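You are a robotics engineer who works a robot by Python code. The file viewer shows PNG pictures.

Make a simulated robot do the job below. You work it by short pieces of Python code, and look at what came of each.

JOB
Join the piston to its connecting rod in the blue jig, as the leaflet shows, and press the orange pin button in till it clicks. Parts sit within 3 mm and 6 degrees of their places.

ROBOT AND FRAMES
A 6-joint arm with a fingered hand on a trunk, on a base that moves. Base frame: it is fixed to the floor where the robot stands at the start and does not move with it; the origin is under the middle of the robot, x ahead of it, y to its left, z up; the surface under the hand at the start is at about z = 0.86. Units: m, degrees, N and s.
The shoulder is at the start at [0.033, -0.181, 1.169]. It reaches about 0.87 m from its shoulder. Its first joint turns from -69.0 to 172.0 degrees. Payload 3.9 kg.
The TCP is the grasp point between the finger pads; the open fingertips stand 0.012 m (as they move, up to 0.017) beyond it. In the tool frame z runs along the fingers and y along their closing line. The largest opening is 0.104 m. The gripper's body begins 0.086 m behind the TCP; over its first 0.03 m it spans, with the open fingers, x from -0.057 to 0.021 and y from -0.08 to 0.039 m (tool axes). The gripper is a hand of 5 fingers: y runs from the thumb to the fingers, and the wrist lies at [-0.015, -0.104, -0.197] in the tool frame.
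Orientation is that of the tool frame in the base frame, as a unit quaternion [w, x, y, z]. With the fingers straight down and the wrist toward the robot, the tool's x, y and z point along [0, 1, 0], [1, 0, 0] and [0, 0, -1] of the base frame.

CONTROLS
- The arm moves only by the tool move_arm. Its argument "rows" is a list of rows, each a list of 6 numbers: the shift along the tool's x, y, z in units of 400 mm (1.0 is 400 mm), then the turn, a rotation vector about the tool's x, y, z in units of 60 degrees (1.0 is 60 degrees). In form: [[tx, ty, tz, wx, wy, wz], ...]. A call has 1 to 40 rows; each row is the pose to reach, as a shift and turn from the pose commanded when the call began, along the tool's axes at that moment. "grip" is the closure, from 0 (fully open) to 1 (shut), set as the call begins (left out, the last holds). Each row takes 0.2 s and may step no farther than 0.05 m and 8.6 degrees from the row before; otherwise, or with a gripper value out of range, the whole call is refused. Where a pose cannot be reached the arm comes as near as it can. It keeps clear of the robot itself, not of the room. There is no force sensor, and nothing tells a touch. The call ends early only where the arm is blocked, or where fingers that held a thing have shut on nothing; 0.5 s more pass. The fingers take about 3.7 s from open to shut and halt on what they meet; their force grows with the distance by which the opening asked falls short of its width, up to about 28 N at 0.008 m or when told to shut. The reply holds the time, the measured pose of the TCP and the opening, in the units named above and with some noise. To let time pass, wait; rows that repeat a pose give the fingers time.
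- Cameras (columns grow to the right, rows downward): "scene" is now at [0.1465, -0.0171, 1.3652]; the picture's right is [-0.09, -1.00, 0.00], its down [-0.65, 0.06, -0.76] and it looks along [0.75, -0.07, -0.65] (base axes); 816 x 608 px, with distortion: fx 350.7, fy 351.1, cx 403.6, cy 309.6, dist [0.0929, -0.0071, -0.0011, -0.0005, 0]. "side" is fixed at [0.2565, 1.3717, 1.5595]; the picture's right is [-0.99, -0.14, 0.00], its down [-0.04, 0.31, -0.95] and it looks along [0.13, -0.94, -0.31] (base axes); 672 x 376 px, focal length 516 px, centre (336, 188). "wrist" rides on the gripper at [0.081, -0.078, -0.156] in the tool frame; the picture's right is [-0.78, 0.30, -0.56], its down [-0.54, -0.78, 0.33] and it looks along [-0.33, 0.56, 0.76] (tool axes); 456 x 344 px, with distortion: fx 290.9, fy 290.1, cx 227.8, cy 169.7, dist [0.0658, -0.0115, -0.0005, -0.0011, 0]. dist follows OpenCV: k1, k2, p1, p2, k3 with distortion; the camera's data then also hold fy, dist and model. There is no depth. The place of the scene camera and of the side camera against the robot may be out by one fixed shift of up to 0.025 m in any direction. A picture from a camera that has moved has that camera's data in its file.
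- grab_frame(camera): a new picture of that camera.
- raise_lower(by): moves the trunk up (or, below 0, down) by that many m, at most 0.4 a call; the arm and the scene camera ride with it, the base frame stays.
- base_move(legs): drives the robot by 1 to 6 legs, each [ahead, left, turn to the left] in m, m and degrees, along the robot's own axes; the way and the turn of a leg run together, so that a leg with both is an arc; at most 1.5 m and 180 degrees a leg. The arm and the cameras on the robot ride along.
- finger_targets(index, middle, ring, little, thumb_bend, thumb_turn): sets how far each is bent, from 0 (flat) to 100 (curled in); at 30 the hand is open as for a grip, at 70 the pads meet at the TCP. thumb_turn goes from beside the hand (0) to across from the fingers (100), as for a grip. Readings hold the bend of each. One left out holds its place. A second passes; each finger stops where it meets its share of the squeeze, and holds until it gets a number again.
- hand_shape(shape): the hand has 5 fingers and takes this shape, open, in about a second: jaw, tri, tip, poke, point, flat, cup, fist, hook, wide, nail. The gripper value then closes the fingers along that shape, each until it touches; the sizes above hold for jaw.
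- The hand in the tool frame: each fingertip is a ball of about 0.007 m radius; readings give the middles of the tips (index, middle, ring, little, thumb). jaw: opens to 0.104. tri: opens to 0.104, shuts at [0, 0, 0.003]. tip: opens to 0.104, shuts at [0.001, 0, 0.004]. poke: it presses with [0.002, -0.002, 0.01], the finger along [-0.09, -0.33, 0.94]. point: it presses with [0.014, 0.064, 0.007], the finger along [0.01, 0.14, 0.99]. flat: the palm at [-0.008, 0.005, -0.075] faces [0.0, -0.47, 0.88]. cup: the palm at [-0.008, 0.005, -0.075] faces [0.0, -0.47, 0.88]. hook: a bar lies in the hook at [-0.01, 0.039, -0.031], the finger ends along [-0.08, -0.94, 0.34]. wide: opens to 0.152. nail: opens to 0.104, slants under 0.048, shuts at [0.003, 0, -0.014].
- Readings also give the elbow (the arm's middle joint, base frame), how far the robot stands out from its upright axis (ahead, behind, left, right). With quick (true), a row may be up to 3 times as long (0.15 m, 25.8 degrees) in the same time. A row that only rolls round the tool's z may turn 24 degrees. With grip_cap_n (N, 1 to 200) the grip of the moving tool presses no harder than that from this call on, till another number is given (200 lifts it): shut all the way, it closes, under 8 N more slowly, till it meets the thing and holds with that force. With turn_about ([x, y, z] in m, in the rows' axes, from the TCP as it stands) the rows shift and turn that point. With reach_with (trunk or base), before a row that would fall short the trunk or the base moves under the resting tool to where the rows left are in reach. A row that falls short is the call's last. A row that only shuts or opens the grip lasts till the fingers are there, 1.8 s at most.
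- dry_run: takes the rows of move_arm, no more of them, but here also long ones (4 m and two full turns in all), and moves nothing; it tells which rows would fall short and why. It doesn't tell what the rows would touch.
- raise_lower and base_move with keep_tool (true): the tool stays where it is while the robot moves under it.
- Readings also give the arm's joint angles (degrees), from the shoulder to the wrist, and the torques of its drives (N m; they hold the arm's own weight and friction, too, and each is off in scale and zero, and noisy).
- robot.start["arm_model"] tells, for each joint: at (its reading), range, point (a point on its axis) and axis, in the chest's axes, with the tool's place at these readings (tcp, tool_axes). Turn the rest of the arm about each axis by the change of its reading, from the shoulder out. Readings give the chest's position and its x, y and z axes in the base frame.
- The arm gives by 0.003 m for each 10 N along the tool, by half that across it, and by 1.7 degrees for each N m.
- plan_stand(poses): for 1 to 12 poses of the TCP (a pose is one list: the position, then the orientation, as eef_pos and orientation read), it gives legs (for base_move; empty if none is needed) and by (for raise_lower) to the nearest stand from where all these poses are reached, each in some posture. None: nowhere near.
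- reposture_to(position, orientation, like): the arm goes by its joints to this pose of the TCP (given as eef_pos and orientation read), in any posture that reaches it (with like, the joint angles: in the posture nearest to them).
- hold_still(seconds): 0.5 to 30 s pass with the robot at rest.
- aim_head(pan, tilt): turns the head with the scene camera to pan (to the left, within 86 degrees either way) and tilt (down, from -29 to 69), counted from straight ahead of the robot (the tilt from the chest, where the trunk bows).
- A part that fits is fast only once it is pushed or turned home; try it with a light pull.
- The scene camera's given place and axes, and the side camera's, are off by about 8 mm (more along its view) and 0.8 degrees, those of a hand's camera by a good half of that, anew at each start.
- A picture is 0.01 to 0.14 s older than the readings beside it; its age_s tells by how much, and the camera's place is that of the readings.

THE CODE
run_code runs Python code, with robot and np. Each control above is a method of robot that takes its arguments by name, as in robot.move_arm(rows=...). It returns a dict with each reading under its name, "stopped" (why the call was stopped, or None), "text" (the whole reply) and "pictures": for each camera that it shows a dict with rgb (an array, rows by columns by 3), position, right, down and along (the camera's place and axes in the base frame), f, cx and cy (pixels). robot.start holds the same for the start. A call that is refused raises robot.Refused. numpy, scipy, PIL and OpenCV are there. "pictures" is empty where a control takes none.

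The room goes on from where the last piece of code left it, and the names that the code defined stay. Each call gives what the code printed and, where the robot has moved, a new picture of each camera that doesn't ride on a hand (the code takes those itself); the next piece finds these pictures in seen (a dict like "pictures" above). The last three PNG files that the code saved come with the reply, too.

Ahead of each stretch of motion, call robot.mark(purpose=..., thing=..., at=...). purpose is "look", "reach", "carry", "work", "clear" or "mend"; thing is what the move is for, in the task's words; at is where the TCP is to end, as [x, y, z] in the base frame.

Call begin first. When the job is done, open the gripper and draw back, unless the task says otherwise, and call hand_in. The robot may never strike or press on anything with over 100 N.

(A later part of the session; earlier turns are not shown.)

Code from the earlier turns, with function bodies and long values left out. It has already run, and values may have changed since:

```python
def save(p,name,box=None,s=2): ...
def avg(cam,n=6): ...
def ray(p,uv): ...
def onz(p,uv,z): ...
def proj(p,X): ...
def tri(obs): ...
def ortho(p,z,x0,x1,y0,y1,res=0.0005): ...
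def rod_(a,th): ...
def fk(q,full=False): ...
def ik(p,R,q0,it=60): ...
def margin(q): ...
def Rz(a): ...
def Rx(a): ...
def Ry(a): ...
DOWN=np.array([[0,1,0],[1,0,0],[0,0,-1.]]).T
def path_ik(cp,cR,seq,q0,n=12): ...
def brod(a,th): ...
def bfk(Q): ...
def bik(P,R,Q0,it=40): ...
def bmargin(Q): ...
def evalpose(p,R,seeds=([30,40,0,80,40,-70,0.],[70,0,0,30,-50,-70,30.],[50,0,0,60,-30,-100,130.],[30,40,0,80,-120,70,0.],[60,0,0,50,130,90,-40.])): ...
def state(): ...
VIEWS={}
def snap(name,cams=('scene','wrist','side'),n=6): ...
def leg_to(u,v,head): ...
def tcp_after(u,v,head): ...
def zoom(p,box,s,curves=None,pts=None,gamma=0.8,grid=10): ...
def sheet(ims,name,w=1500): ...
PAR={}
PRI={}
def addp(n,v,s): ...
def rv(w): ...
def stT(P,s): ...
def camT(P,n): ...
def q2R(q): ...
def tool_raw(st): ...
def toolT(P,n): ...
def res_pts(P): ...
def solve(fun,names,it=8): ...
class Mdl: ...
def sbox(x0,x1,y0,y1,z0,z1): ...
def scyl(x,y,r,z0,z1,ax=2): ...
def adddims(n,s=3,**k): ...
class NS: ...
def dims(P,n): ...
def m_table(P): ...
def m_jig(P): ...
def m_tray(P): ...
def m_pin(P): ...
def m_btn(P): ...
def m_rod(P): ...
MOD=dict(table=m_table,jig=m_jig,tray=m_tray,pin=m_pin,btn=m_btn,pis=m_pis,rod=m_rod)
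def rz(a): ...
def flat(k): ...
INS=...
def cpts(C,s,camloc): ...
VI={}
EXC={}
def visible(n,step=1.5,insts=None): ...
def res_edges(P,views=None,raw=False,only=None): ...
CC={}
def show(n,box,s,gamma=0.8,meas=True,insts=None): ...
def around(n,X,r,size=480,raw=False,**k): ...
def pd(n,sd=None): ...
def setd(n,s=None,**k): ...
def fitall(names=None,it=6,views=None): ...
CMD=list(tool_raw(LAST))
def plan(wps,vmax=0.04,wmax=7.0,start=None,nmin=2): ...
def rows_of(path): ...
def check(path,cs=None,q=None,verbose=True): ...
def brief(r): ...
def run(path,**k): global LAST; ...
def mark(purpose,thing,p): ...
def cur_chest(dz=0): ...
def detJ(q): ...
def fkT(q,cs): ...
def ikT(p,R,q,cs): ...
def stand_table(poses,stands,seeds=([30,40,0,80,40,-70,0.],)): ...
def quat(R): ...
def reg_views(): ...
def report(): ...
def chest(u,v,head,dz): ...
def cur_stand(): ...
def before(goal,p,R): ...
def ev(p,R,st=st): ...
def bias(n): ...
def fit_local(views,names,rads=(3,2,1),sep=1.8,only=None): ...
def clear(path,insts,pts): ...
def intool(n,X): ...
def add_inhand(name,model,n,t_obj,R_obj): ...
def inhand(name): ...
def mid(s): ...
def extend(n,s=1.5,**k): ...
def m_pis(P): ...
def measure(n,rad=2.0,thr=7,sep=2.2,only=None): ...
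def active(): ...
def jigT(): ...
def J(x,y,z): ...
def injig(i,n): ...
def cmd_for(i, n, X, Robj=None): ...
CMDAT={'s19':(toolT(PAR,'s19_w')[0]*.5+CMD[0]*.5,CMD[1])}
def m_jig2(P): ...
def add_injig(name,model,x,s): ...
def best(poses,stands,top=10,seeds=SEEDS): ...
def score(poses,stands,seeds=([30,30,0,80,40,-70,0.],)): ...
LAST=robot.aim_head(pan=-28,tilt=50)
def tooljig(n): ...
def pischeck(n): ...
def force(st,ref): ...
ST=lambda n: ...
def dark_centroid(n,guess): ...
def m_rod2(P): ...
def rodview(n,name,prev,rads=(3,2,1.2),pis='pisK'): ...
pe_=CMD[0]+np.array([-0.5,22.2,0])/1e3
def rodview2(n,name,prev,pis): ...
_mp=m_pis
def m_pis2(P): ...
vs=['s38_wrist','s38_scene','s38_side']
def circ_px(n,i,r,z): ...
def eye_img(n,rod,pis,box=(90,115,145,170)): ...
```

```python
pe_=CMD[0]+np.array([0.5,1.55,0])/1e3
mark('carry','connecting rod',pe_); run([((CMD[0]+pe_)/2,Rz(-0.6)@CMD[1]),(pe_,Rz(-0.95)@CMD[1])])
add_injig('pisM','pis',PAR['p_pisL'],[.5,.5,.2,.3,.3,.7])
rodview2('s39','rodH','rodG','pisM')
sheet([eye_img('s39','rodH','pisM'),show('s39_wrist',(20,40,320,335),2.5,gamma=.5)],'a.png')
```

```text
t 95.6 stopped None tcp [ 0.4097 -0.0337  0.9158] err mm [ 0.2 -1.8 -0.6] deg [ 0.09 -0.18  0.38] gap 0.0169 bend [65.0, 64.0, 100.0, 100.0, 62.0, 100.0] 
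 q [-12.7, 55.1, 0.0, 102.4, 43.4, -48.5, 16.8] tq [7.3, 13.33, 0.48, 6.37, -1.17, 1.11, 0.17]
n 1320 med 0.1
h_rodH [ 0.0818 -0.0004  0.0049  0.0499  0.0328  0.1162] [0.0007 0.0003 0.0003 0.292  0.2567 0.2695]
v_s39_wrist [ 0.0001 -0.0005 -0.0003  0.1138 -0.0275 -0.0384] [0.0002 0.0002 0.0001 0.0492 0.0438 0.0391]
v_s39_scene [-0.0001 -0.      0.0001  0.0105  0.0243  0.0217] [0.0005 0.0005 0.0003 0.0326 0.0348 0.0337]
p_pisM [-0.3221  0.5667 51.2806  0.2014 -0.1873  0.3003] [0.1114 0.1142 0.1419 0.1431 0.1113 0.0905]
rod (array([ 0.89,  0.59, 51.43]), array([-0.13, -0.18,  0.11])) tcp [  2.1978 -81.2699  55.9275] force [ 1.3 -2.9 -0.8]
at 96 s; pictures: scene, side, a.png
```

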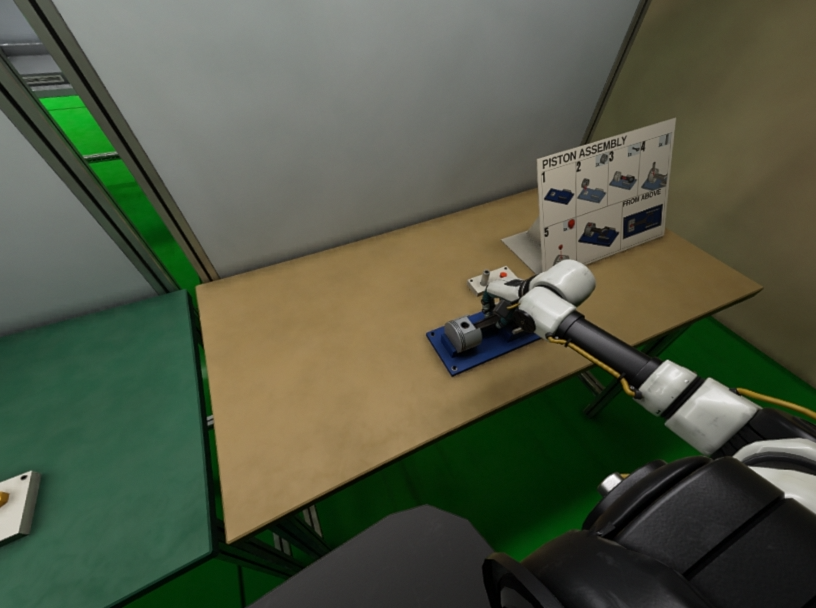

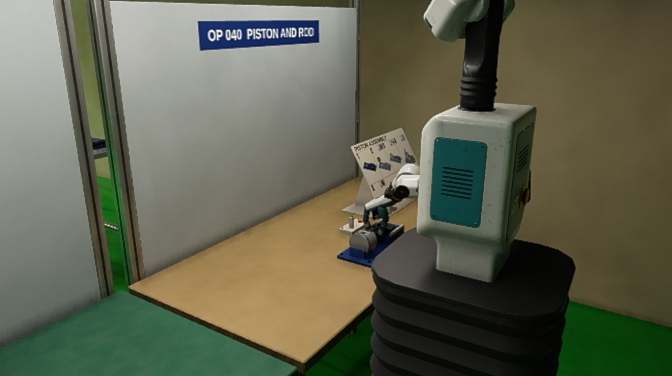

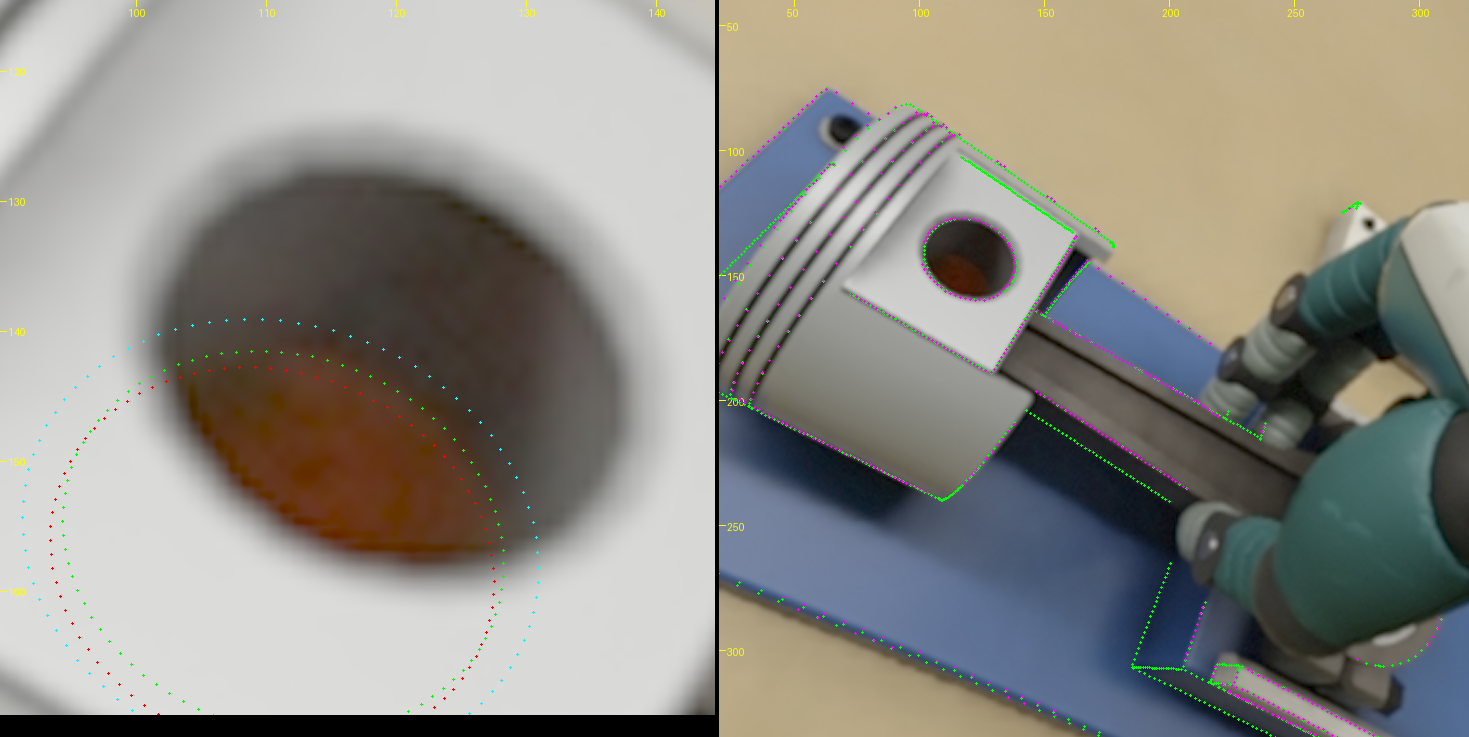

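```python
pe_=CMD[0]+np.array([-0.85,0,0])/1e3
mark('carry','connecting rod',pe_); run([(pe_,CMD[1])])
add_injig('pisN','pis',PAR['p_pisM'],[.5,.5,.2,.3,.3,.7])
rodview2('s40','rodI','rodH','pisN')
sheet([eye_img('s40','rodI','pisN'),show('s40_wrist',(20,40,320,335),2.5,gamma=.5)],'a.png')
```

```text
t 96.2 stopped None tcp [ 0.41   -0.0327  0.9152] err mm [ 1.3 -0.7 -1.2] deg [ 0.19 -0.24  0.47] gap 0.0169 bend [65.0, 64.0, 100.0, 100.0, 62.0, 100.0] 
 q [-13.3, 55.5, 0.0, 102.8, 43.3, -48.1, 17.3] tq [6.89, 14.43, 0.61, 6.07, -0.97, 0.93, 0.19]
n 1333 med 0.11
h_rodI [ 0.082  -0.0015  0.005   0.0313  0.0375 -0.7521] [0.0006 0.0003 0.0003 0.2915 0.2505 0.2885]
v_s40_wrist [-0.001   0.0008 -0.      0.0002 -0.035  -0.015 ] [0.0002 0.0002 0.0001 0.049  0.0448 0.0352]
v_s40_scene [-0.0001 -0.      0.0001  0.0095  0.02    0.0176] [0.0005 0.0005 0.0003 0.0325 0.0347 0.0336]
p_pisN [-0.2725  0.4639 51.2702  0.2199 -0.1699  0.3192] [0.1062 0.1153 0.1445 0.1386 0.1113 0.0885]
rod (array([-1.75,  1.39, 51.32]), array([-0.12, -0.23,  0.95])) tcp [  0.7676 -80.5642  55.9514] force [ 2.9 -3.  -1.5]
at 96 s; pictures: scene, side, a.png
```

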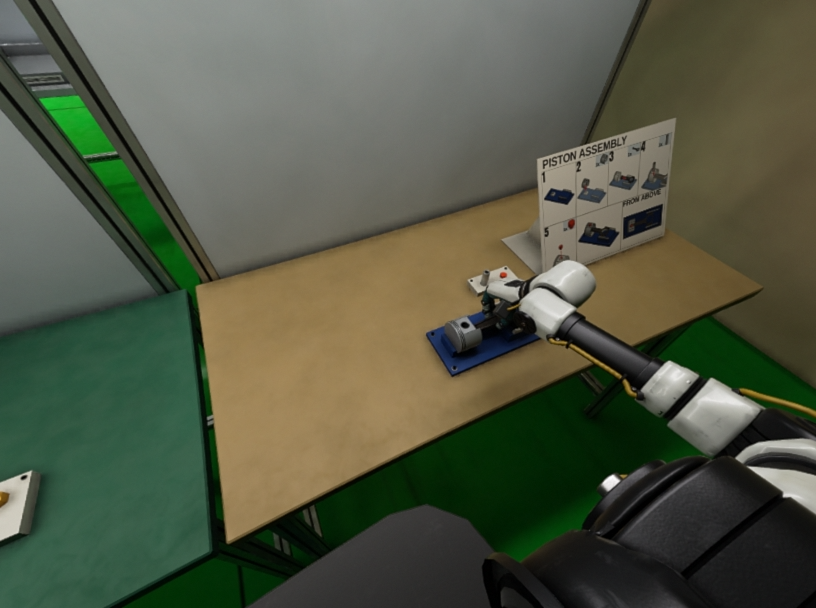

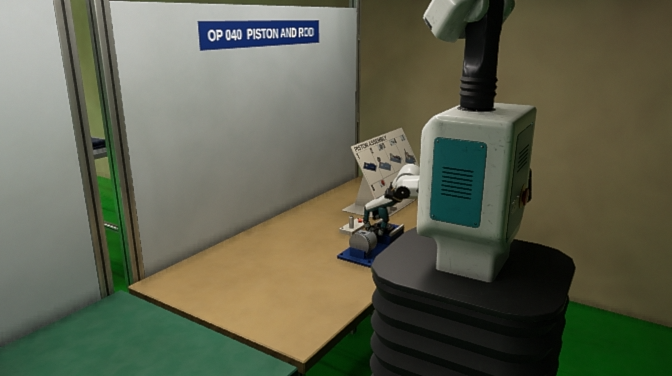

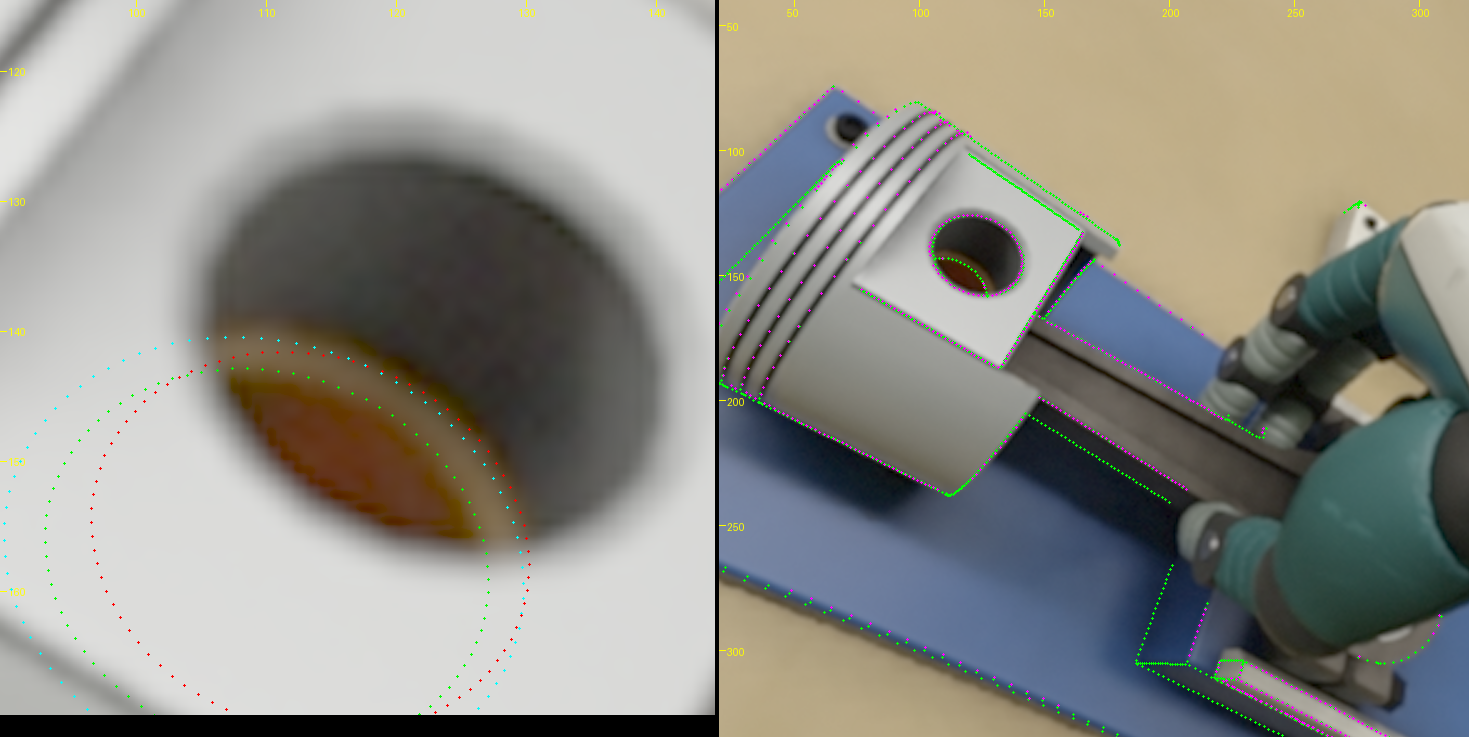

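```python
pe_=CMD[0]+np.array([0.45,-0.75,0])/1e3
mark('carry','connecting rod',pe_); run([(pe_,CMD[1])])
add_injig('pisO','pis',PAR['p_pisM'],[.5,.5,.2,.3,.3,.7])
rodview2('s41','rodJ','rodI','pisO')
sheet([eye_img('s41','rodJ','pisO'),show('s41_wrist',(20,40,320,335),2.5,gamma=.5)],'a.png')
```

```text
t 96.8 stopped None tcp [ 0.409  -0.0326  0.9159] err mm [-0.2  0.2 -0.5] deg [ 0.19 -0.24  0.47] gap 0.0169 bend [65.0, 64.0, 100.0, 100.0, 62.0, 100.0] 
 q [-13.2, 55.5, 0.0, 102.5, 43.6, -47.9, 17.0] tq [6.89, 14.6, 0.17, 5.04, -1.0, 0.94, 0.13]
n 1338 med 0.11
h_rodJ [ 0.0819 -0.0019  0.005   0.0186 -0.0066 -0.2416] [0.0006 0.0003 0.0003 0.2919 0.243  0.2703]
v_s41_wrist [ 0.0008  0.0002 -0.0004  0.0362 -0.0245 -0.016 ] [0.0002 0.0002 0.0001 0.0488 0.0439 0.0376]
v_s41_scene [-0.0001 -0.      0.0002  0.0097  0.0239  0.0236] [0.0005 0.0005 0.0003 0.0325 0.0347 0.0335]
p_pisO [-0.2707  0.6346 51.2345  0.1603 -0.1944  0.2695] [0.1081 0.113  0.1414 0.1367 0.1085 0.0877]
rod (array([-1.98,  0.64, 50.93]), array([-0.15, -0.22,  1.17])) tcp [  0.8821 -81.2039  55.6321] force [ 0.7 -1.6  1.3]
at 97 s; pictures: scene, side, a.png
```

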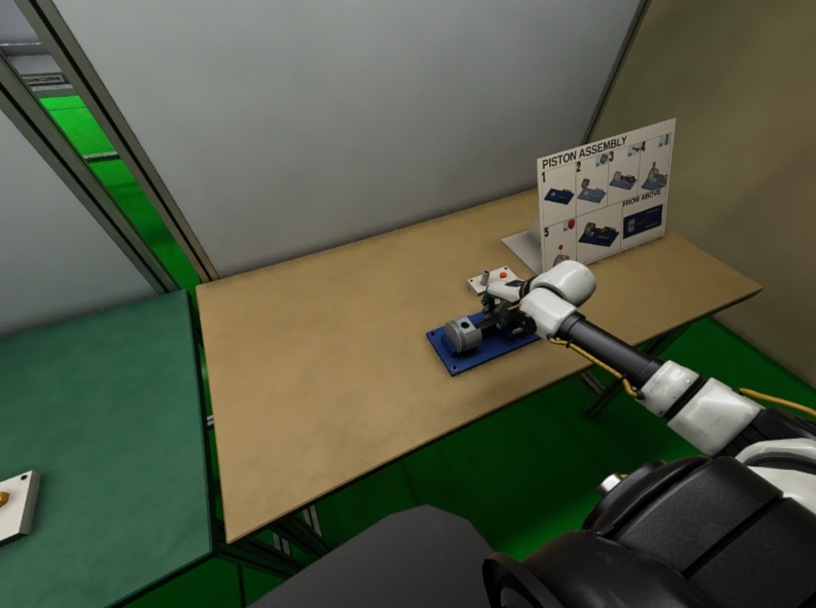

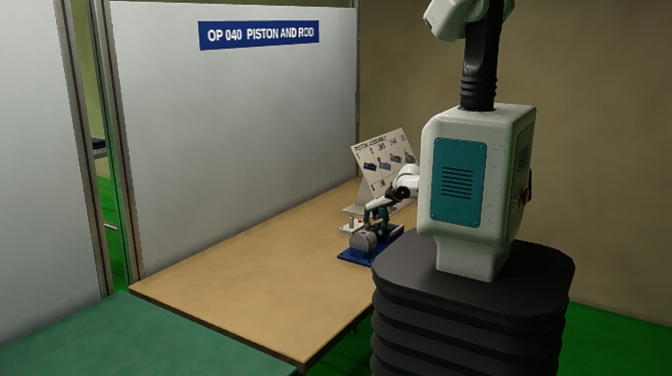

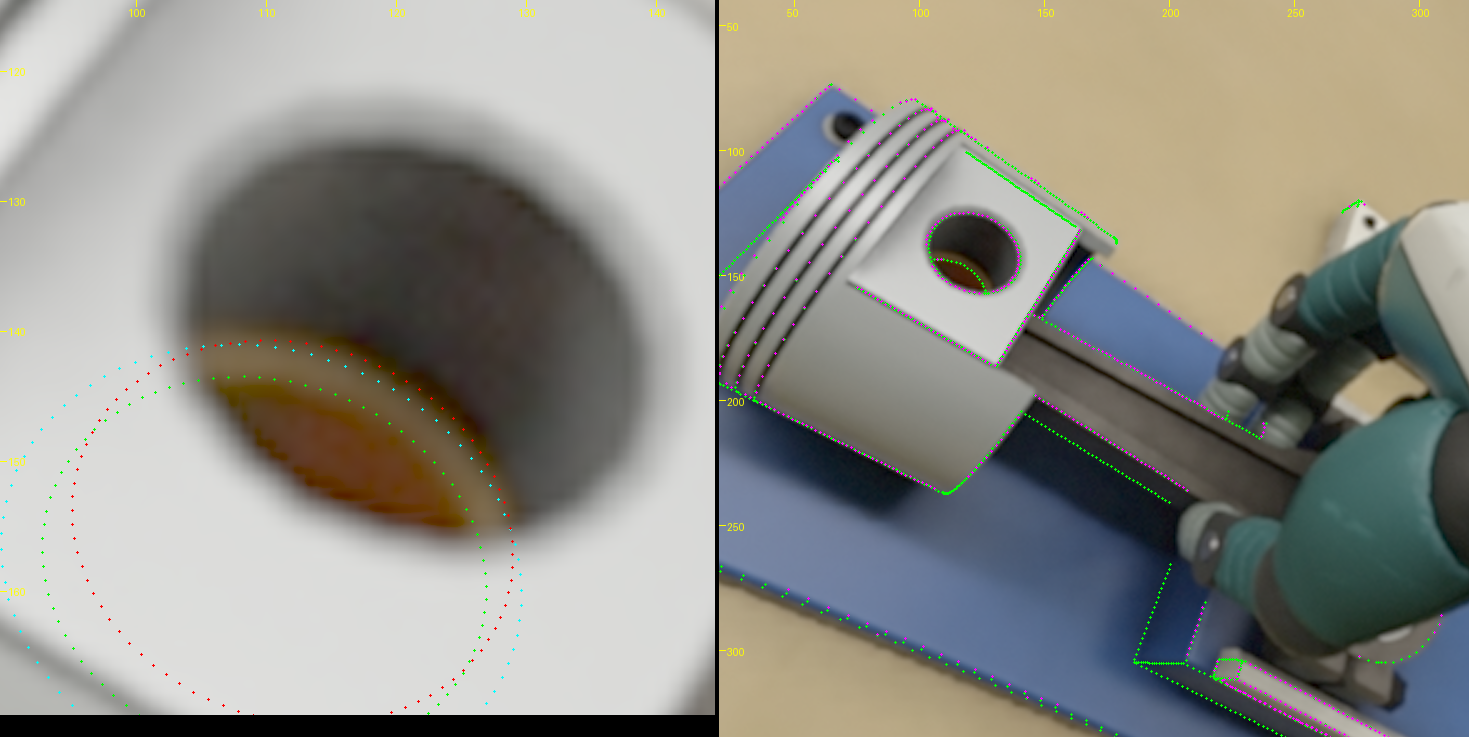

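```python
pe_=CMD[0]+np.array([0.9,0,0])/1e3
mark('carry','connecting rod',pe_); run([(pe_,CMD[1])])
add_injig('pisP','pis',PAR['p_pisM'],[.5,.5,.2,.3,.3,.7])
rodview2('s42','rodK','rodJ','pisP')
err=injig('rodK','s42')[0][:2]-PAR['p_pisP'][:2]; print(err)
ims=[eye_img('s42','rodK','pisP')]
if np.linalg.norm(err)<0.8:
    mark('clear','connecting rod',pe_); run([(pe_,CMD[1])],grip=0.66)
    snap('s43'); reg_views(); CMDAT['s43']=tuple(CMD)
    x,w=injig('rodK','s42'); add_injig('rodZ','rod',np.r_[x,w],[1,1,.3,.3,.3,1]); add_injig('pisZ','pis',PAR['p_pisP'],[.5,.5,.2,.3,.3,.7])
    for c in ('wrist','scene','side'): VI['s43_'+c]=['rodZ','jig','tray','pisZ','pin0','table']; EXC['s43_'+c]=EXC['s42_'+c]
    EXC['s43_wrist']=[[(210,182),(228,155),(250,130),(300,116),(340,116),(400,160),(456,150),(456,344),(340,344),(322,282),(280,306),(250,315),(200,290),(192,250),(240,250),(250,215),(215,202)]]
    fit_local(['s43_wrist','s43_scene','s43_side'],['p_rodZ','p_pisZ','v_s43_wrist','v_s43_scene']); ims.append(eye_img('s43','rodZ','pisZ'))
sheet(ims,'a.png')
```

```text
t 97.2 stopped None tcp [ 0.4093 -0.0328  0.9159] err mm [-0.7 -0.1 -0.5] deg [ 0.19 -0.24  0.47] gap 0.0169 bend [65.0, 64.0, 100.0, 100.0, 62.0, 100.0] 
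 q [-13.0, 55.3, 0.0, 102.4, 43.6, -48.0, 16.8] tq [8.07, 13.63, 0.4, 5.17, -1.18, 0.74, 0.15]
n 1337 med 0.11
h_rodK [ 0.0819 -0.0015  0.005   0.0275  0.0011  0.222 ] [0.0006 0.0003 0.0003 0.2917 0.2466 0.2633]
v_s42_wrist [ 0.0008  0.0001 -0.0004  0.0382 -0.0278 -0.0163] [0.0002 0.0002 0.0001 0.0489 0.0439 0.038 ]
v_s42_scene [-0.0001 -0.      0.0002  0.0121  0.0239  0.0204] [0.0005 0.0005 0.0003 0.0325 0.0347 0.0336]
p_pisP [-0.2466  0.6397 51.2204  0.1656 -0.1766  0.289 ] [0.1078 0.1144 0.1411 0.1383 0.1081 0.0877]
rod (array([-1.21,  0.41, 50.83]), array([-0.18, -0.19,  0.94])) tcp [  1.2866 -81.5248  55.5497] force [ 1.9 -1.5  0. ]
[-0.9634 -0.2297]
at 97 s; pictures: scene, side, a.png
```

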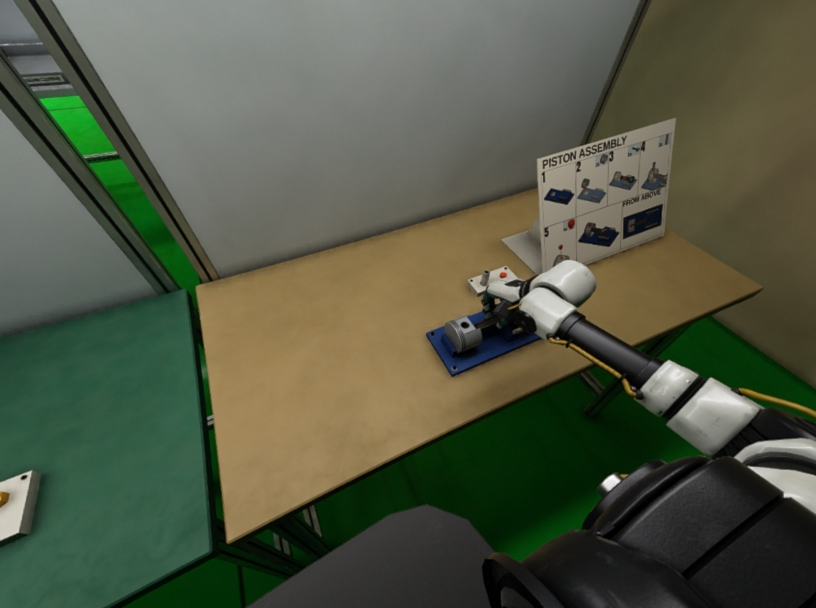

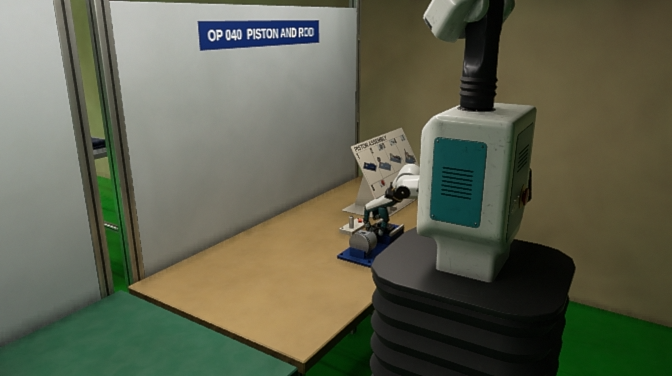

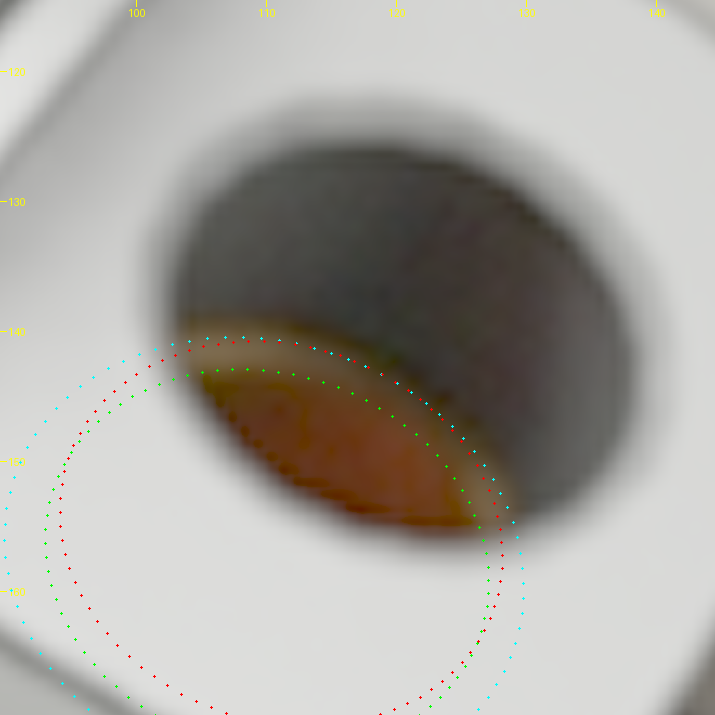

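```python
pe_=CMD[0]+np.array([0.65,0.15,0])/1e3
mark('carry','connecting rod',pe_); run([(pe_,CMD[1])])
add_injig('pisQ','pis',PAR['p_pisM'],[.5,.5,.2,.3,.3,.7])
rodview2('s42b','rodL','rodK','pisQ')
err=injig('rodL','s42b')[0][:2]-PAR['p_pisQ'][:2]; print(err)
ims=[eye_img('s42b','rodL','pisQ')]
if np.linalg.norm(err)<1.1:
    mark('clear','connecting rod',pe_); run([(pe_,CMD[1])],grip=0.66)
    snap('s43'); reg_views(); CMDAT['s43']=tuple(CMD)
    x,w=injig('rodL','s42b'); add_injig('rodZ','rod',np.r_[x,w],[1,1,.3,.3,.3,1]); add_injig('pisZ','pis',PAR['p_pisP'],[.5,.5,.2,.3,.3,.7])
    for c in ('wrist','scene','side'): VI['s43_'+c]=['rodZ','jig','tray','pisZ','pin0','table']; EXC['s43_'+c]=EXC['s42_'+c]
    EXC['s43_wrist']=[[(210,182),(228,155),(250,130),(300,116),(340,116),(400,160),(456,150),(456,344),(340,344),(322,282),(280,306),(250,315),(200,290),(192,250),(240,250),(250,215),(215,202)]]
    fit_local(['s43_wrist','s43_scene','s43_side'],['p_rodZ','p_pisZ','v_s43_wrist','v_s43_scene']); ims.append(eye_img('s43','rodZ','pisZ'))
sheet(ims,'a.png')
```

```text
t 97.8 stopped None tcp [ 0.4099 -0.0337  0.916 ] err mm [-0.8 -1.1 -0.4] deg [ 0.19 -0.24  0.38] gap 0.0169 bend [65.0, 64.0, 100.0, 100.0, 62.0, 100.0] 
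 q [-12.9, 55.4, 0.0, 102.4, 43.6, -48.2, 16.8] tq [8.58, 14.39, 0.46, 5.41, -1.26, 0.85, 0.13]
n 1327 med 0.1
h_rodL [ 0.0819 -0.0012  0.005   0.04    0.0416  0.1845] [0.0006 0.0003 0.0003 0.2918 0.2533 0.2703]
v_s42b_wrist [-0.      0.001  -0.0002 -0.0493 -0.0358 -0.0059] [0.0002 0.0002 0.0001 0.0491 0.044  0.0392]
v_s42b_scene [-0.0001  0.0001  0.0001  0.0125  0.0213  0.0221] [0.0005 0.0005 0.0003 0.0325 0.0346 0.0335]
p_pisQ [-0.3065  0.5434 51.2586  0.2077 -0.1884  0.3154] [0.1113 0.1146 0.1419 0.1391 0.1093 0.0894]
rod (array([-0.65, -0.03, 51.25]), array([-0.06, -0.11,  0.73])) tcp [  1.5114 -81.9024  55.8702] force [ 2.3 -1.3 -1.7]
[-0.3435 -0.5734]
t 99.1 stopped None tcp [ 0.4105 -0.0326  0.9149] err mm [-0.2 -0.  -1.5] deg [ 0.19 -0.24  0.47] gap 0.0372 bend [57.0, 57.0, 97.0, 98.0, 55.0, 100.0] 
 q [-12.5, 54.9, 0.0, 102.1, 43.6, -48.5, 16.3] tq [6.34, 13.44, 0.64, 5.43, -0.9, 0.54, 0.16]
n 1305 med 0.1
p_rodZ [-0.0371  0.0477 51.3053 -0.1237 -0.1206  0.5121] [0.2749 0.7025 0.2876 0.2559 0.2931 0.2566]
p_pisZ [-0.3094  0.5516 51.2393  0.235  -0.1694  0.335 ] [0.1136 0.1158 0.1435 0.1369 0.108  0.0881]
v_s43_wrist [-0.0014  0.      0.0007  0.0501 -0.1006 -0.0316] [0.0002 0.0002 0.0001 0.0504 0.0456 0.0399]
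v_s43_scene [-0.0001 -0.      0.0001  0.0117  0.0223  0.0224] [0.0005 0.0005 0.0003 0.0326 0.0347 0.0336]
at 99 s; pictures: scene, side, a.png
```

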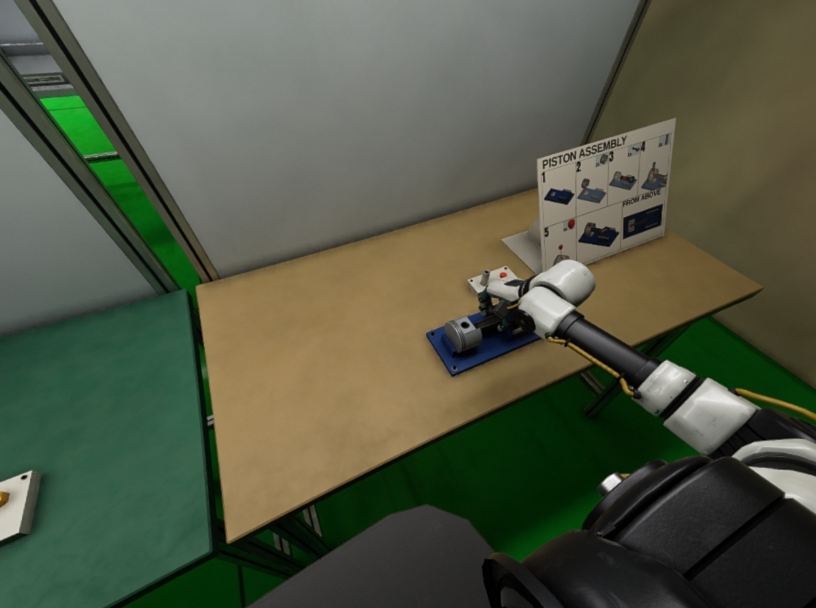

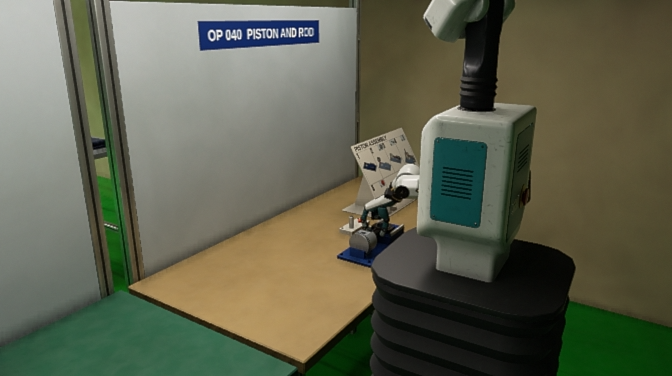

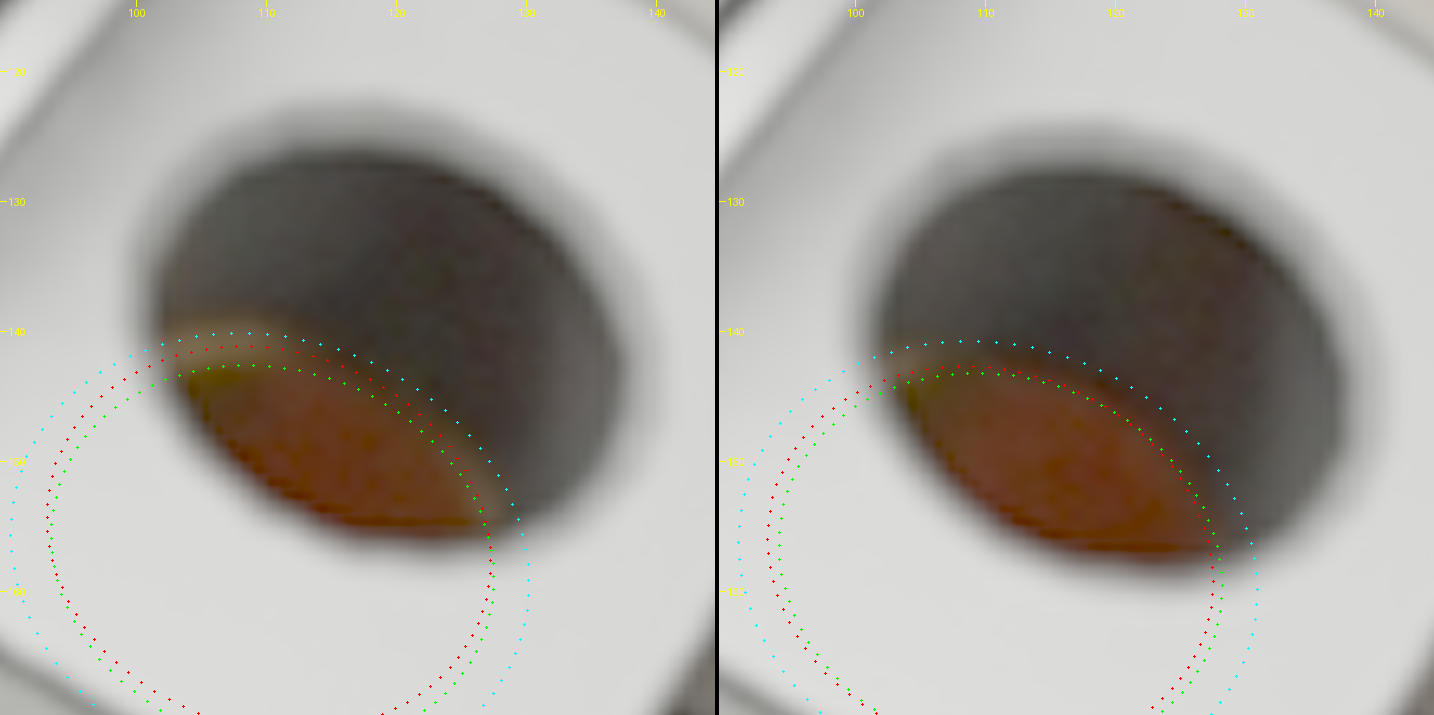

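```python
st=[(*cur_stand(),0.17)]; print(st, chest(*st[0])[0], LAST['chest position'])
Pp=PAR['p_pin0']; Pb=PAR['p_btn0']
for y in (-75,-60,-45,-30,-15,0,15,30,45,60,75,90):
    print(y,[ev(p,Rz(y)@DOWN,st)[0] for p in (Pp,Pp+[0,0,.05],Pb+[0,0,.005],J(0,0,95),J(0,0,145))])
```

```text
[(np.float64(-0.023894375310643094), np.float64(0.4210034546515196), np.float64(-22.05570106279463), 0.17)] [0.1266 0.3983 1.3412] [0.1232, 0.3996, 1.3421]
-75 [(40, -27, 112), (36, -31, 113), (-99, 0, 101), (12, -27, 102), (5, -23, 103)]
-60 [(48, -28, 111), (40, -31, 111), (21, -8, 116), (19, -23, 102), (10, -19, 103)]
-45 [(51, -27, 110), (45, -29, 111), (30, -12, 114), (25, -19, 103), (16, -15, 104)]
-30 [(54, -25, 111), (48, -27, 111), (31, -11, 115), (28, -16, 105), (22, -12, 106)]
-15 [(57, -23, 112), (51, -25, 112), (17, 0, 119), (26, -13, 108), (20, -8, 111)]
0 [(52, -21, 113), (50, -23, 114), (-99, 0, 101), (27, -11, 111), (21, -5, 117)]
15 [(38, -14, 116), (46, -20, 116), (-99, 0, 101), (29, -9, 114), (24, -3, 123)]
30 [(-99, 0, 101), (27, -7, 121), (-99, 0, 101), (33, -10, 116), (28, -4, 124)]
45 [(-99, 0, 101), (-99, 0, 101), (-99, 0, 101), (38, -13, 116), (34, -8, 121)]
60 [(-99, 0, 101), (-99, 0, 101), (-99, 0, 101), (39, -18, 114), (39, -14, 118)]
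75 [(-99, 0, 101), (-99, 0, 101), (-99, 0, 101), (25, -22, 113), (24, -19, 115)]
90 [(-99, 0, 101), (-99, 0, 101), (-99, 0, 101), (11, -24, 112), (9, -22, 114)]
at 99 s; pictures: none, as the robot has not moved
```

```python
b=bias('s43'); print(b*1e3)
Rp=Rz(-3)@DOWN; pp_=Pp+[0,0,-0.0035]-np.array([0.0003,0,-0.0008])
path=plan([(CMD[0]+[0,-0.002,0.03],CMD[1]),([0.47,-0.07,0.96],Rp),(pp_+[-0.002,0.001,0.03],Rp),(pp_,Rp)],vmax=0.025); o=check(path)
cl=clear(path,['pisZ','jig','pin0','rodZ'],[[.009,.025,.004],[-.009,.025,.004],[0,-.026,.003],[0,-.032,-.02],[.009,.035,-.012],[-.009,.036,-.012]]); print(cl)
d=robot.dry_run(rows=rows_of(path)); print(d['text'])
if o[:,7].min()>4 and o[:,8].max()<1 and d['text'].startswith('every') and cl.min()>2:
    mark('reach','piston pin',pp_); run(path); print(LAST['fingertips'])
    V=snap('s44'); reg_views(); CMDAT['s44']=tuple(CMD)
    for c in ('wrist','scene','side'): VI['s44_'+c]=['rodZ','jig','tray','pisZ','pin0','btn0','table']
    show('s44_wrist',(0,0,456,344),3).save('a.png')
    sheet([zoom(VIEWS['s44_wrist'],(165,180,265,280),7,gamma=.6),around('s44_side',Pp,.07,size=700)],'b.png')
```

```text
[ 0.7256 -0.0507 -1.1904]
11 rows; min margin 38.8 max err 0.01 elbow z min 112.7 max step 9.8 end [ 33.  36.   0.  54.  40. -57. -18.]
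[ 2. 12. 22. 27. 28. 27. 28. 22.  9. 10. 10.]
every row is in reach
fingertips at the last pose, as now bent (base frame): [[0.477, -0.325, 0.908], [0.47, -0.342, 0.909], [0.435, -0.342, 0.971], [0.428, -0.352, 0.977], [0.429, -0.31, 0.909]]
at 99 s; pictures: scene, side
```

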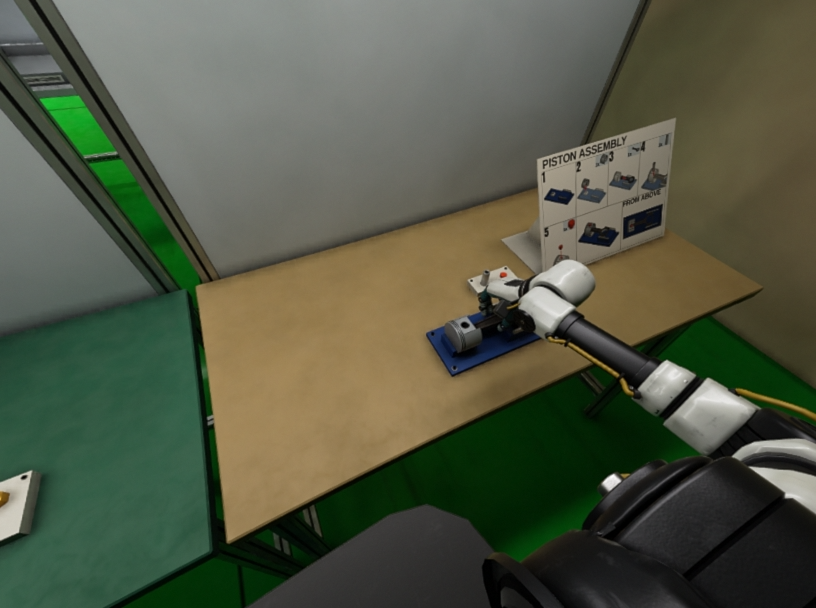

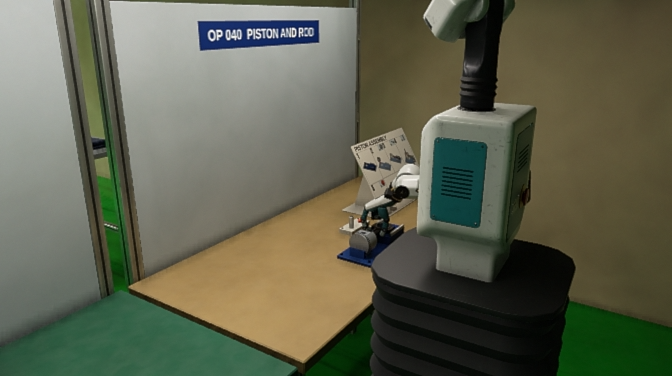

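```python
path=plan([(CMD[0]+[0,0.004,0.03],CMD[1]),([0.47,-0.06,0.96],Rp),(pp_+[-0.002,0.001,0.03],Rp),(pp_,Rp)],vmax=0.025); o=check(path)
cl=clear(path,['pisZ','jig','pin0','rodZ'],[[.009,.025,.004],[-.009,.025,.004],[0,-.026,.003],[0,-.032,-.02],[.009,.035,-.012],[-.009,.036,-.012]]); print(cl)
if o[:,7].min()>4 and o[:,8].max()<1 and cl.min()>=2:
    mark('reach','piston pin',pp_); run(path); print(LAST['fingertips'])
    V=snap('s44'); reg_views(); CMDAT['s44']=tuple(CMD)
    for c in ('wrist','scene','side'): VI['s44_'+c]=['rodZ','jig','tray','pisZ','pin0','btn0','table']
    show('s44_wrist',(0,0,456,344),3).save('a.png')
    sheet([zoom(VIEWS['s44_wrist'],(165,180,265,280),7,gamma=.6),around('s44_side',Pp,.07,size=700)],'b.png')
```

```text
11 rows; min margin 38.0 max err 0.01 elbow z min 112.5 max step 10.0 end [ 33.  36.   0.  54.  40. -57. -18.]
[ 2. 15. 23. 27. 28. 27. 28. 22.  9.  9. 10.]
t 102.7 stopped None tcp [ 0.5453 -0.1024  0.9117] err mm [ 0.6 -0.4 -1.6] deg [ 0.19 -0.13  0.06] gap 0.0373 bend [57.0, 57.0, 95.0, 96.0, 55.0, 100.0] 
 q [32.5, 36.3, 0.0, 55.0, 40.3, -56.9, -17.1] tq [14.0, 11.6, 0.74, 6.85, -0.51, 0.53, 0.15]
[[0.0087, 0.0242, 0.0039], [-0.0099, 0.0249, 0.0031], [-0.0251, -0.0064, -0.0557], [-0.0359, -0.0099, -0.0617], [0.0, -0.0265, 0.0032]]
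at 103 s; pictures: scene, side, a.png, b.png
```

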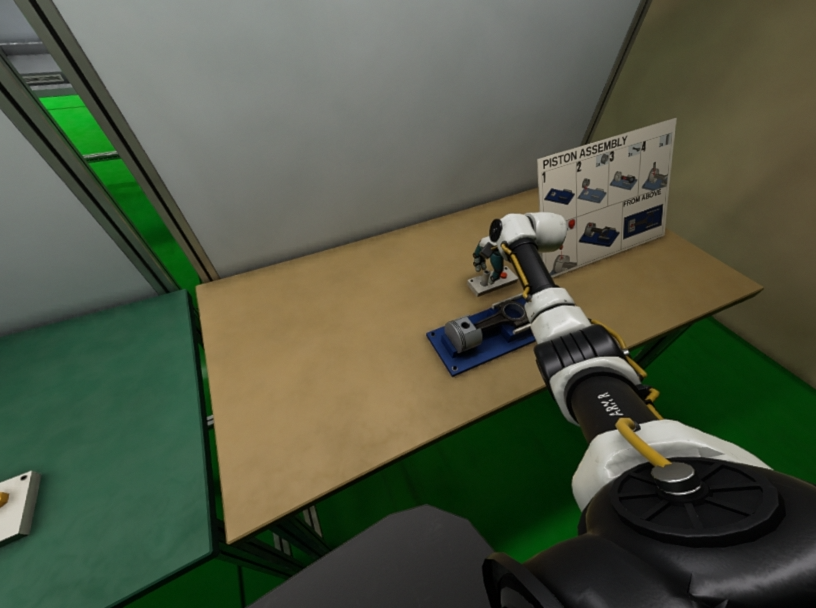

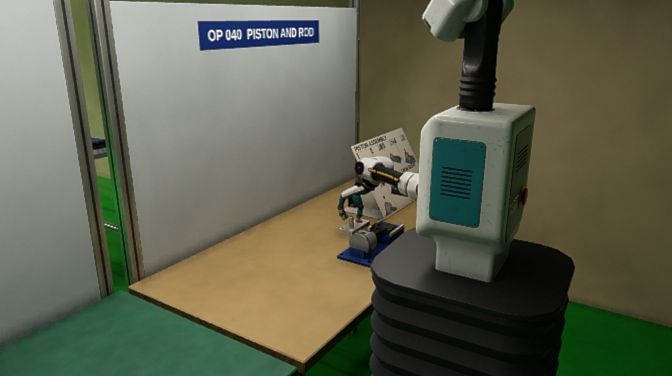

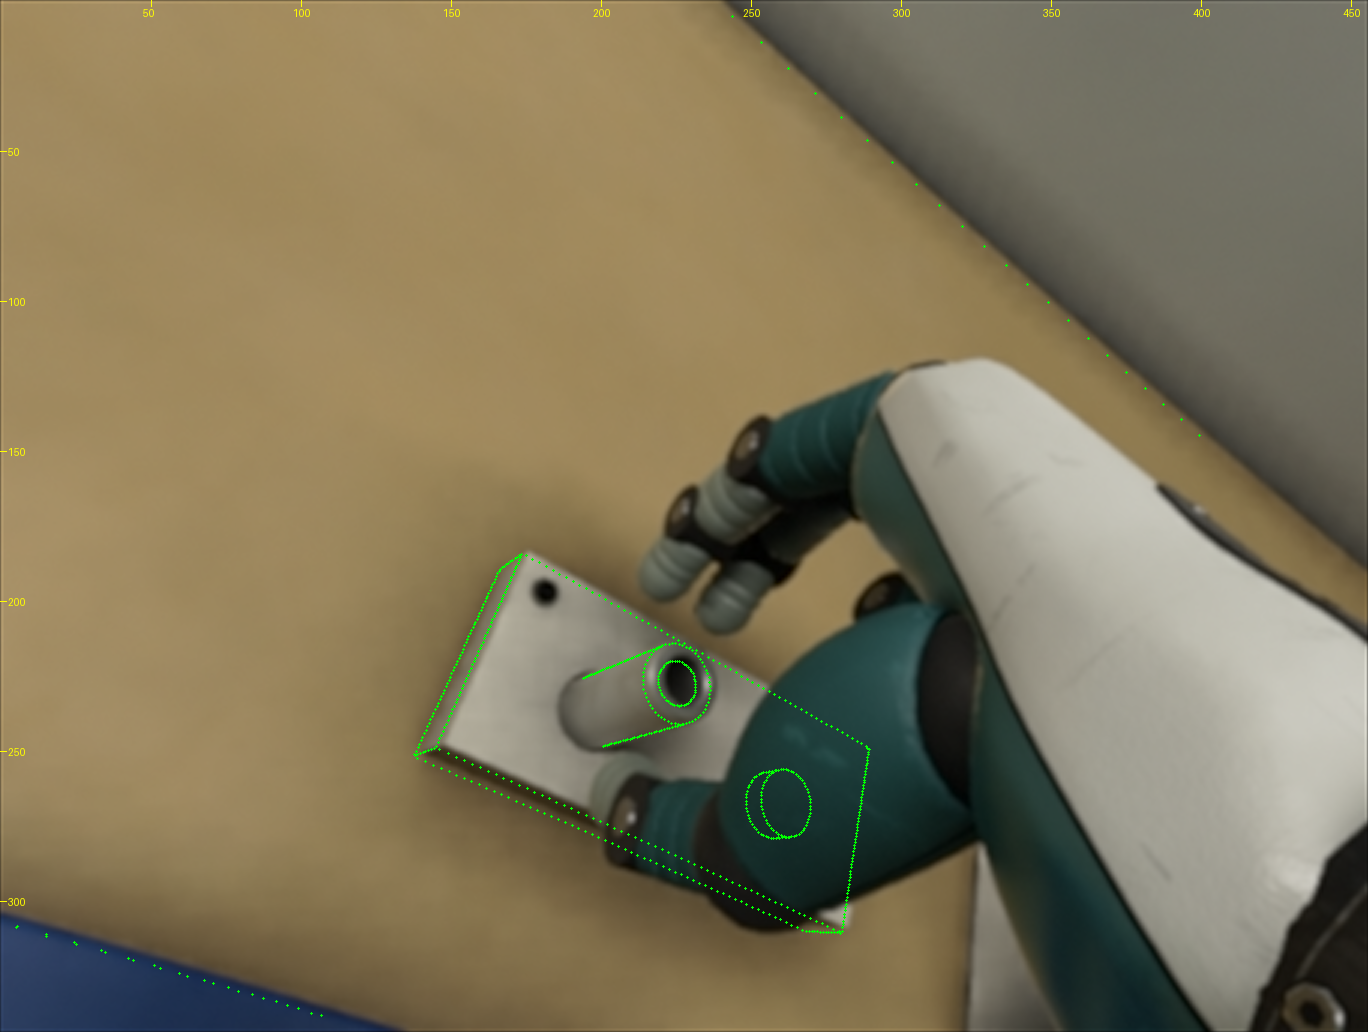

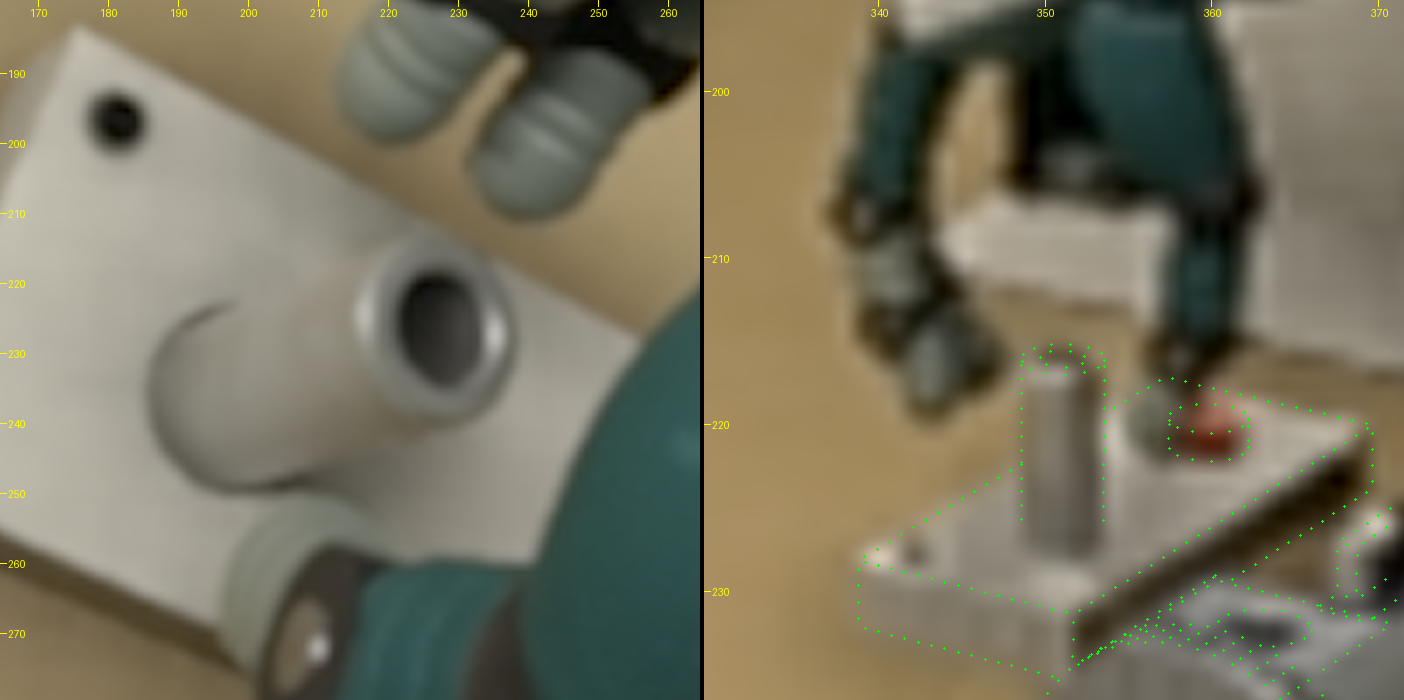

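```python
HP2=[(210,182),(228,155),(250,130),(300,116),(340,116),(400,160),(456,190),(456,344),(318,344),(280,318),(200,295),(194,268),(198,251),(240,252),(252,222),(246,213),(228,208),(214,202)]
EXC['s44_wrist']=[HP2]; VI['s44_wrist']=['tray','pin0','table','jig']; VI.pop('s44_scene'); VI.pop('s44_side')
fit_local(['s44_wrist'],['v_s44_wrist']); ct=intool('s44',Pp); print('pin top in tool',ct*1e3,'bias',bias('s44')*1e3)
dp=Rp@(ct-[-0.0003,0.0003,-0.0035]); print(dp*1e3); pp_=CMD[0]+dp
mark('reach','piston pin',pp_)
run([(pp_,Rp)]*8,grip=1.0,grip_cap_n=8); print(LAST['fingertips'])
V=snap('s45',cams=('wrist','side')); reg_views(); CMDAT['s45']=tuple(CMD)
sheet([show('s44_wrist',(165,180,265,280),7,gamma=.6),zoom(VIEWS['s45_wrist'],(165,180,265,280),7,gamma=.6),around('s45_side',Pp,.07,size=600,raw=True)],'b.png')
```

```text
n 267 med 0.16
v_s44_wrist [-0.0006  0.0002 -0.0009 -0.1269 -0.1969 -0.0214] [0.0003 0.0003 0.0002 0.0757 0.0692 0.0761]
pin top in tool [-0.8451 -0.8348 -4.1588] bias [ 1.173   0.8192 -1.4561]
[-1.1617 -0.485   0.6588]
t 104.8 stopped None tcp [ 0.5433 -0.1042  0.9125] err mm [-0.2 -1.8 -1.4] deg [ 0.25 -0.03  0.06] gap 0.012 bend [68.0, 68.0, 98.0, 99.0, 63.0, 100.0] 
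 q [32.2, 36.6, 0.0, 55.4, 40.6, -57.1, -16.9] tq [13.13, 11.42, 0.32, 6.95, -0.65, 0.68, 0.14]
[[0.0093, 0.0097, 0.0042], [-0.0085, 0.0106, 0.0031], [-0.0261, -0.0068, -0.0611], [-0.0364, -0.0067, -0.0656], [-0.0003, -0.016, 0.0025]]
at 105 s; pictures: scene, side, b.png
```

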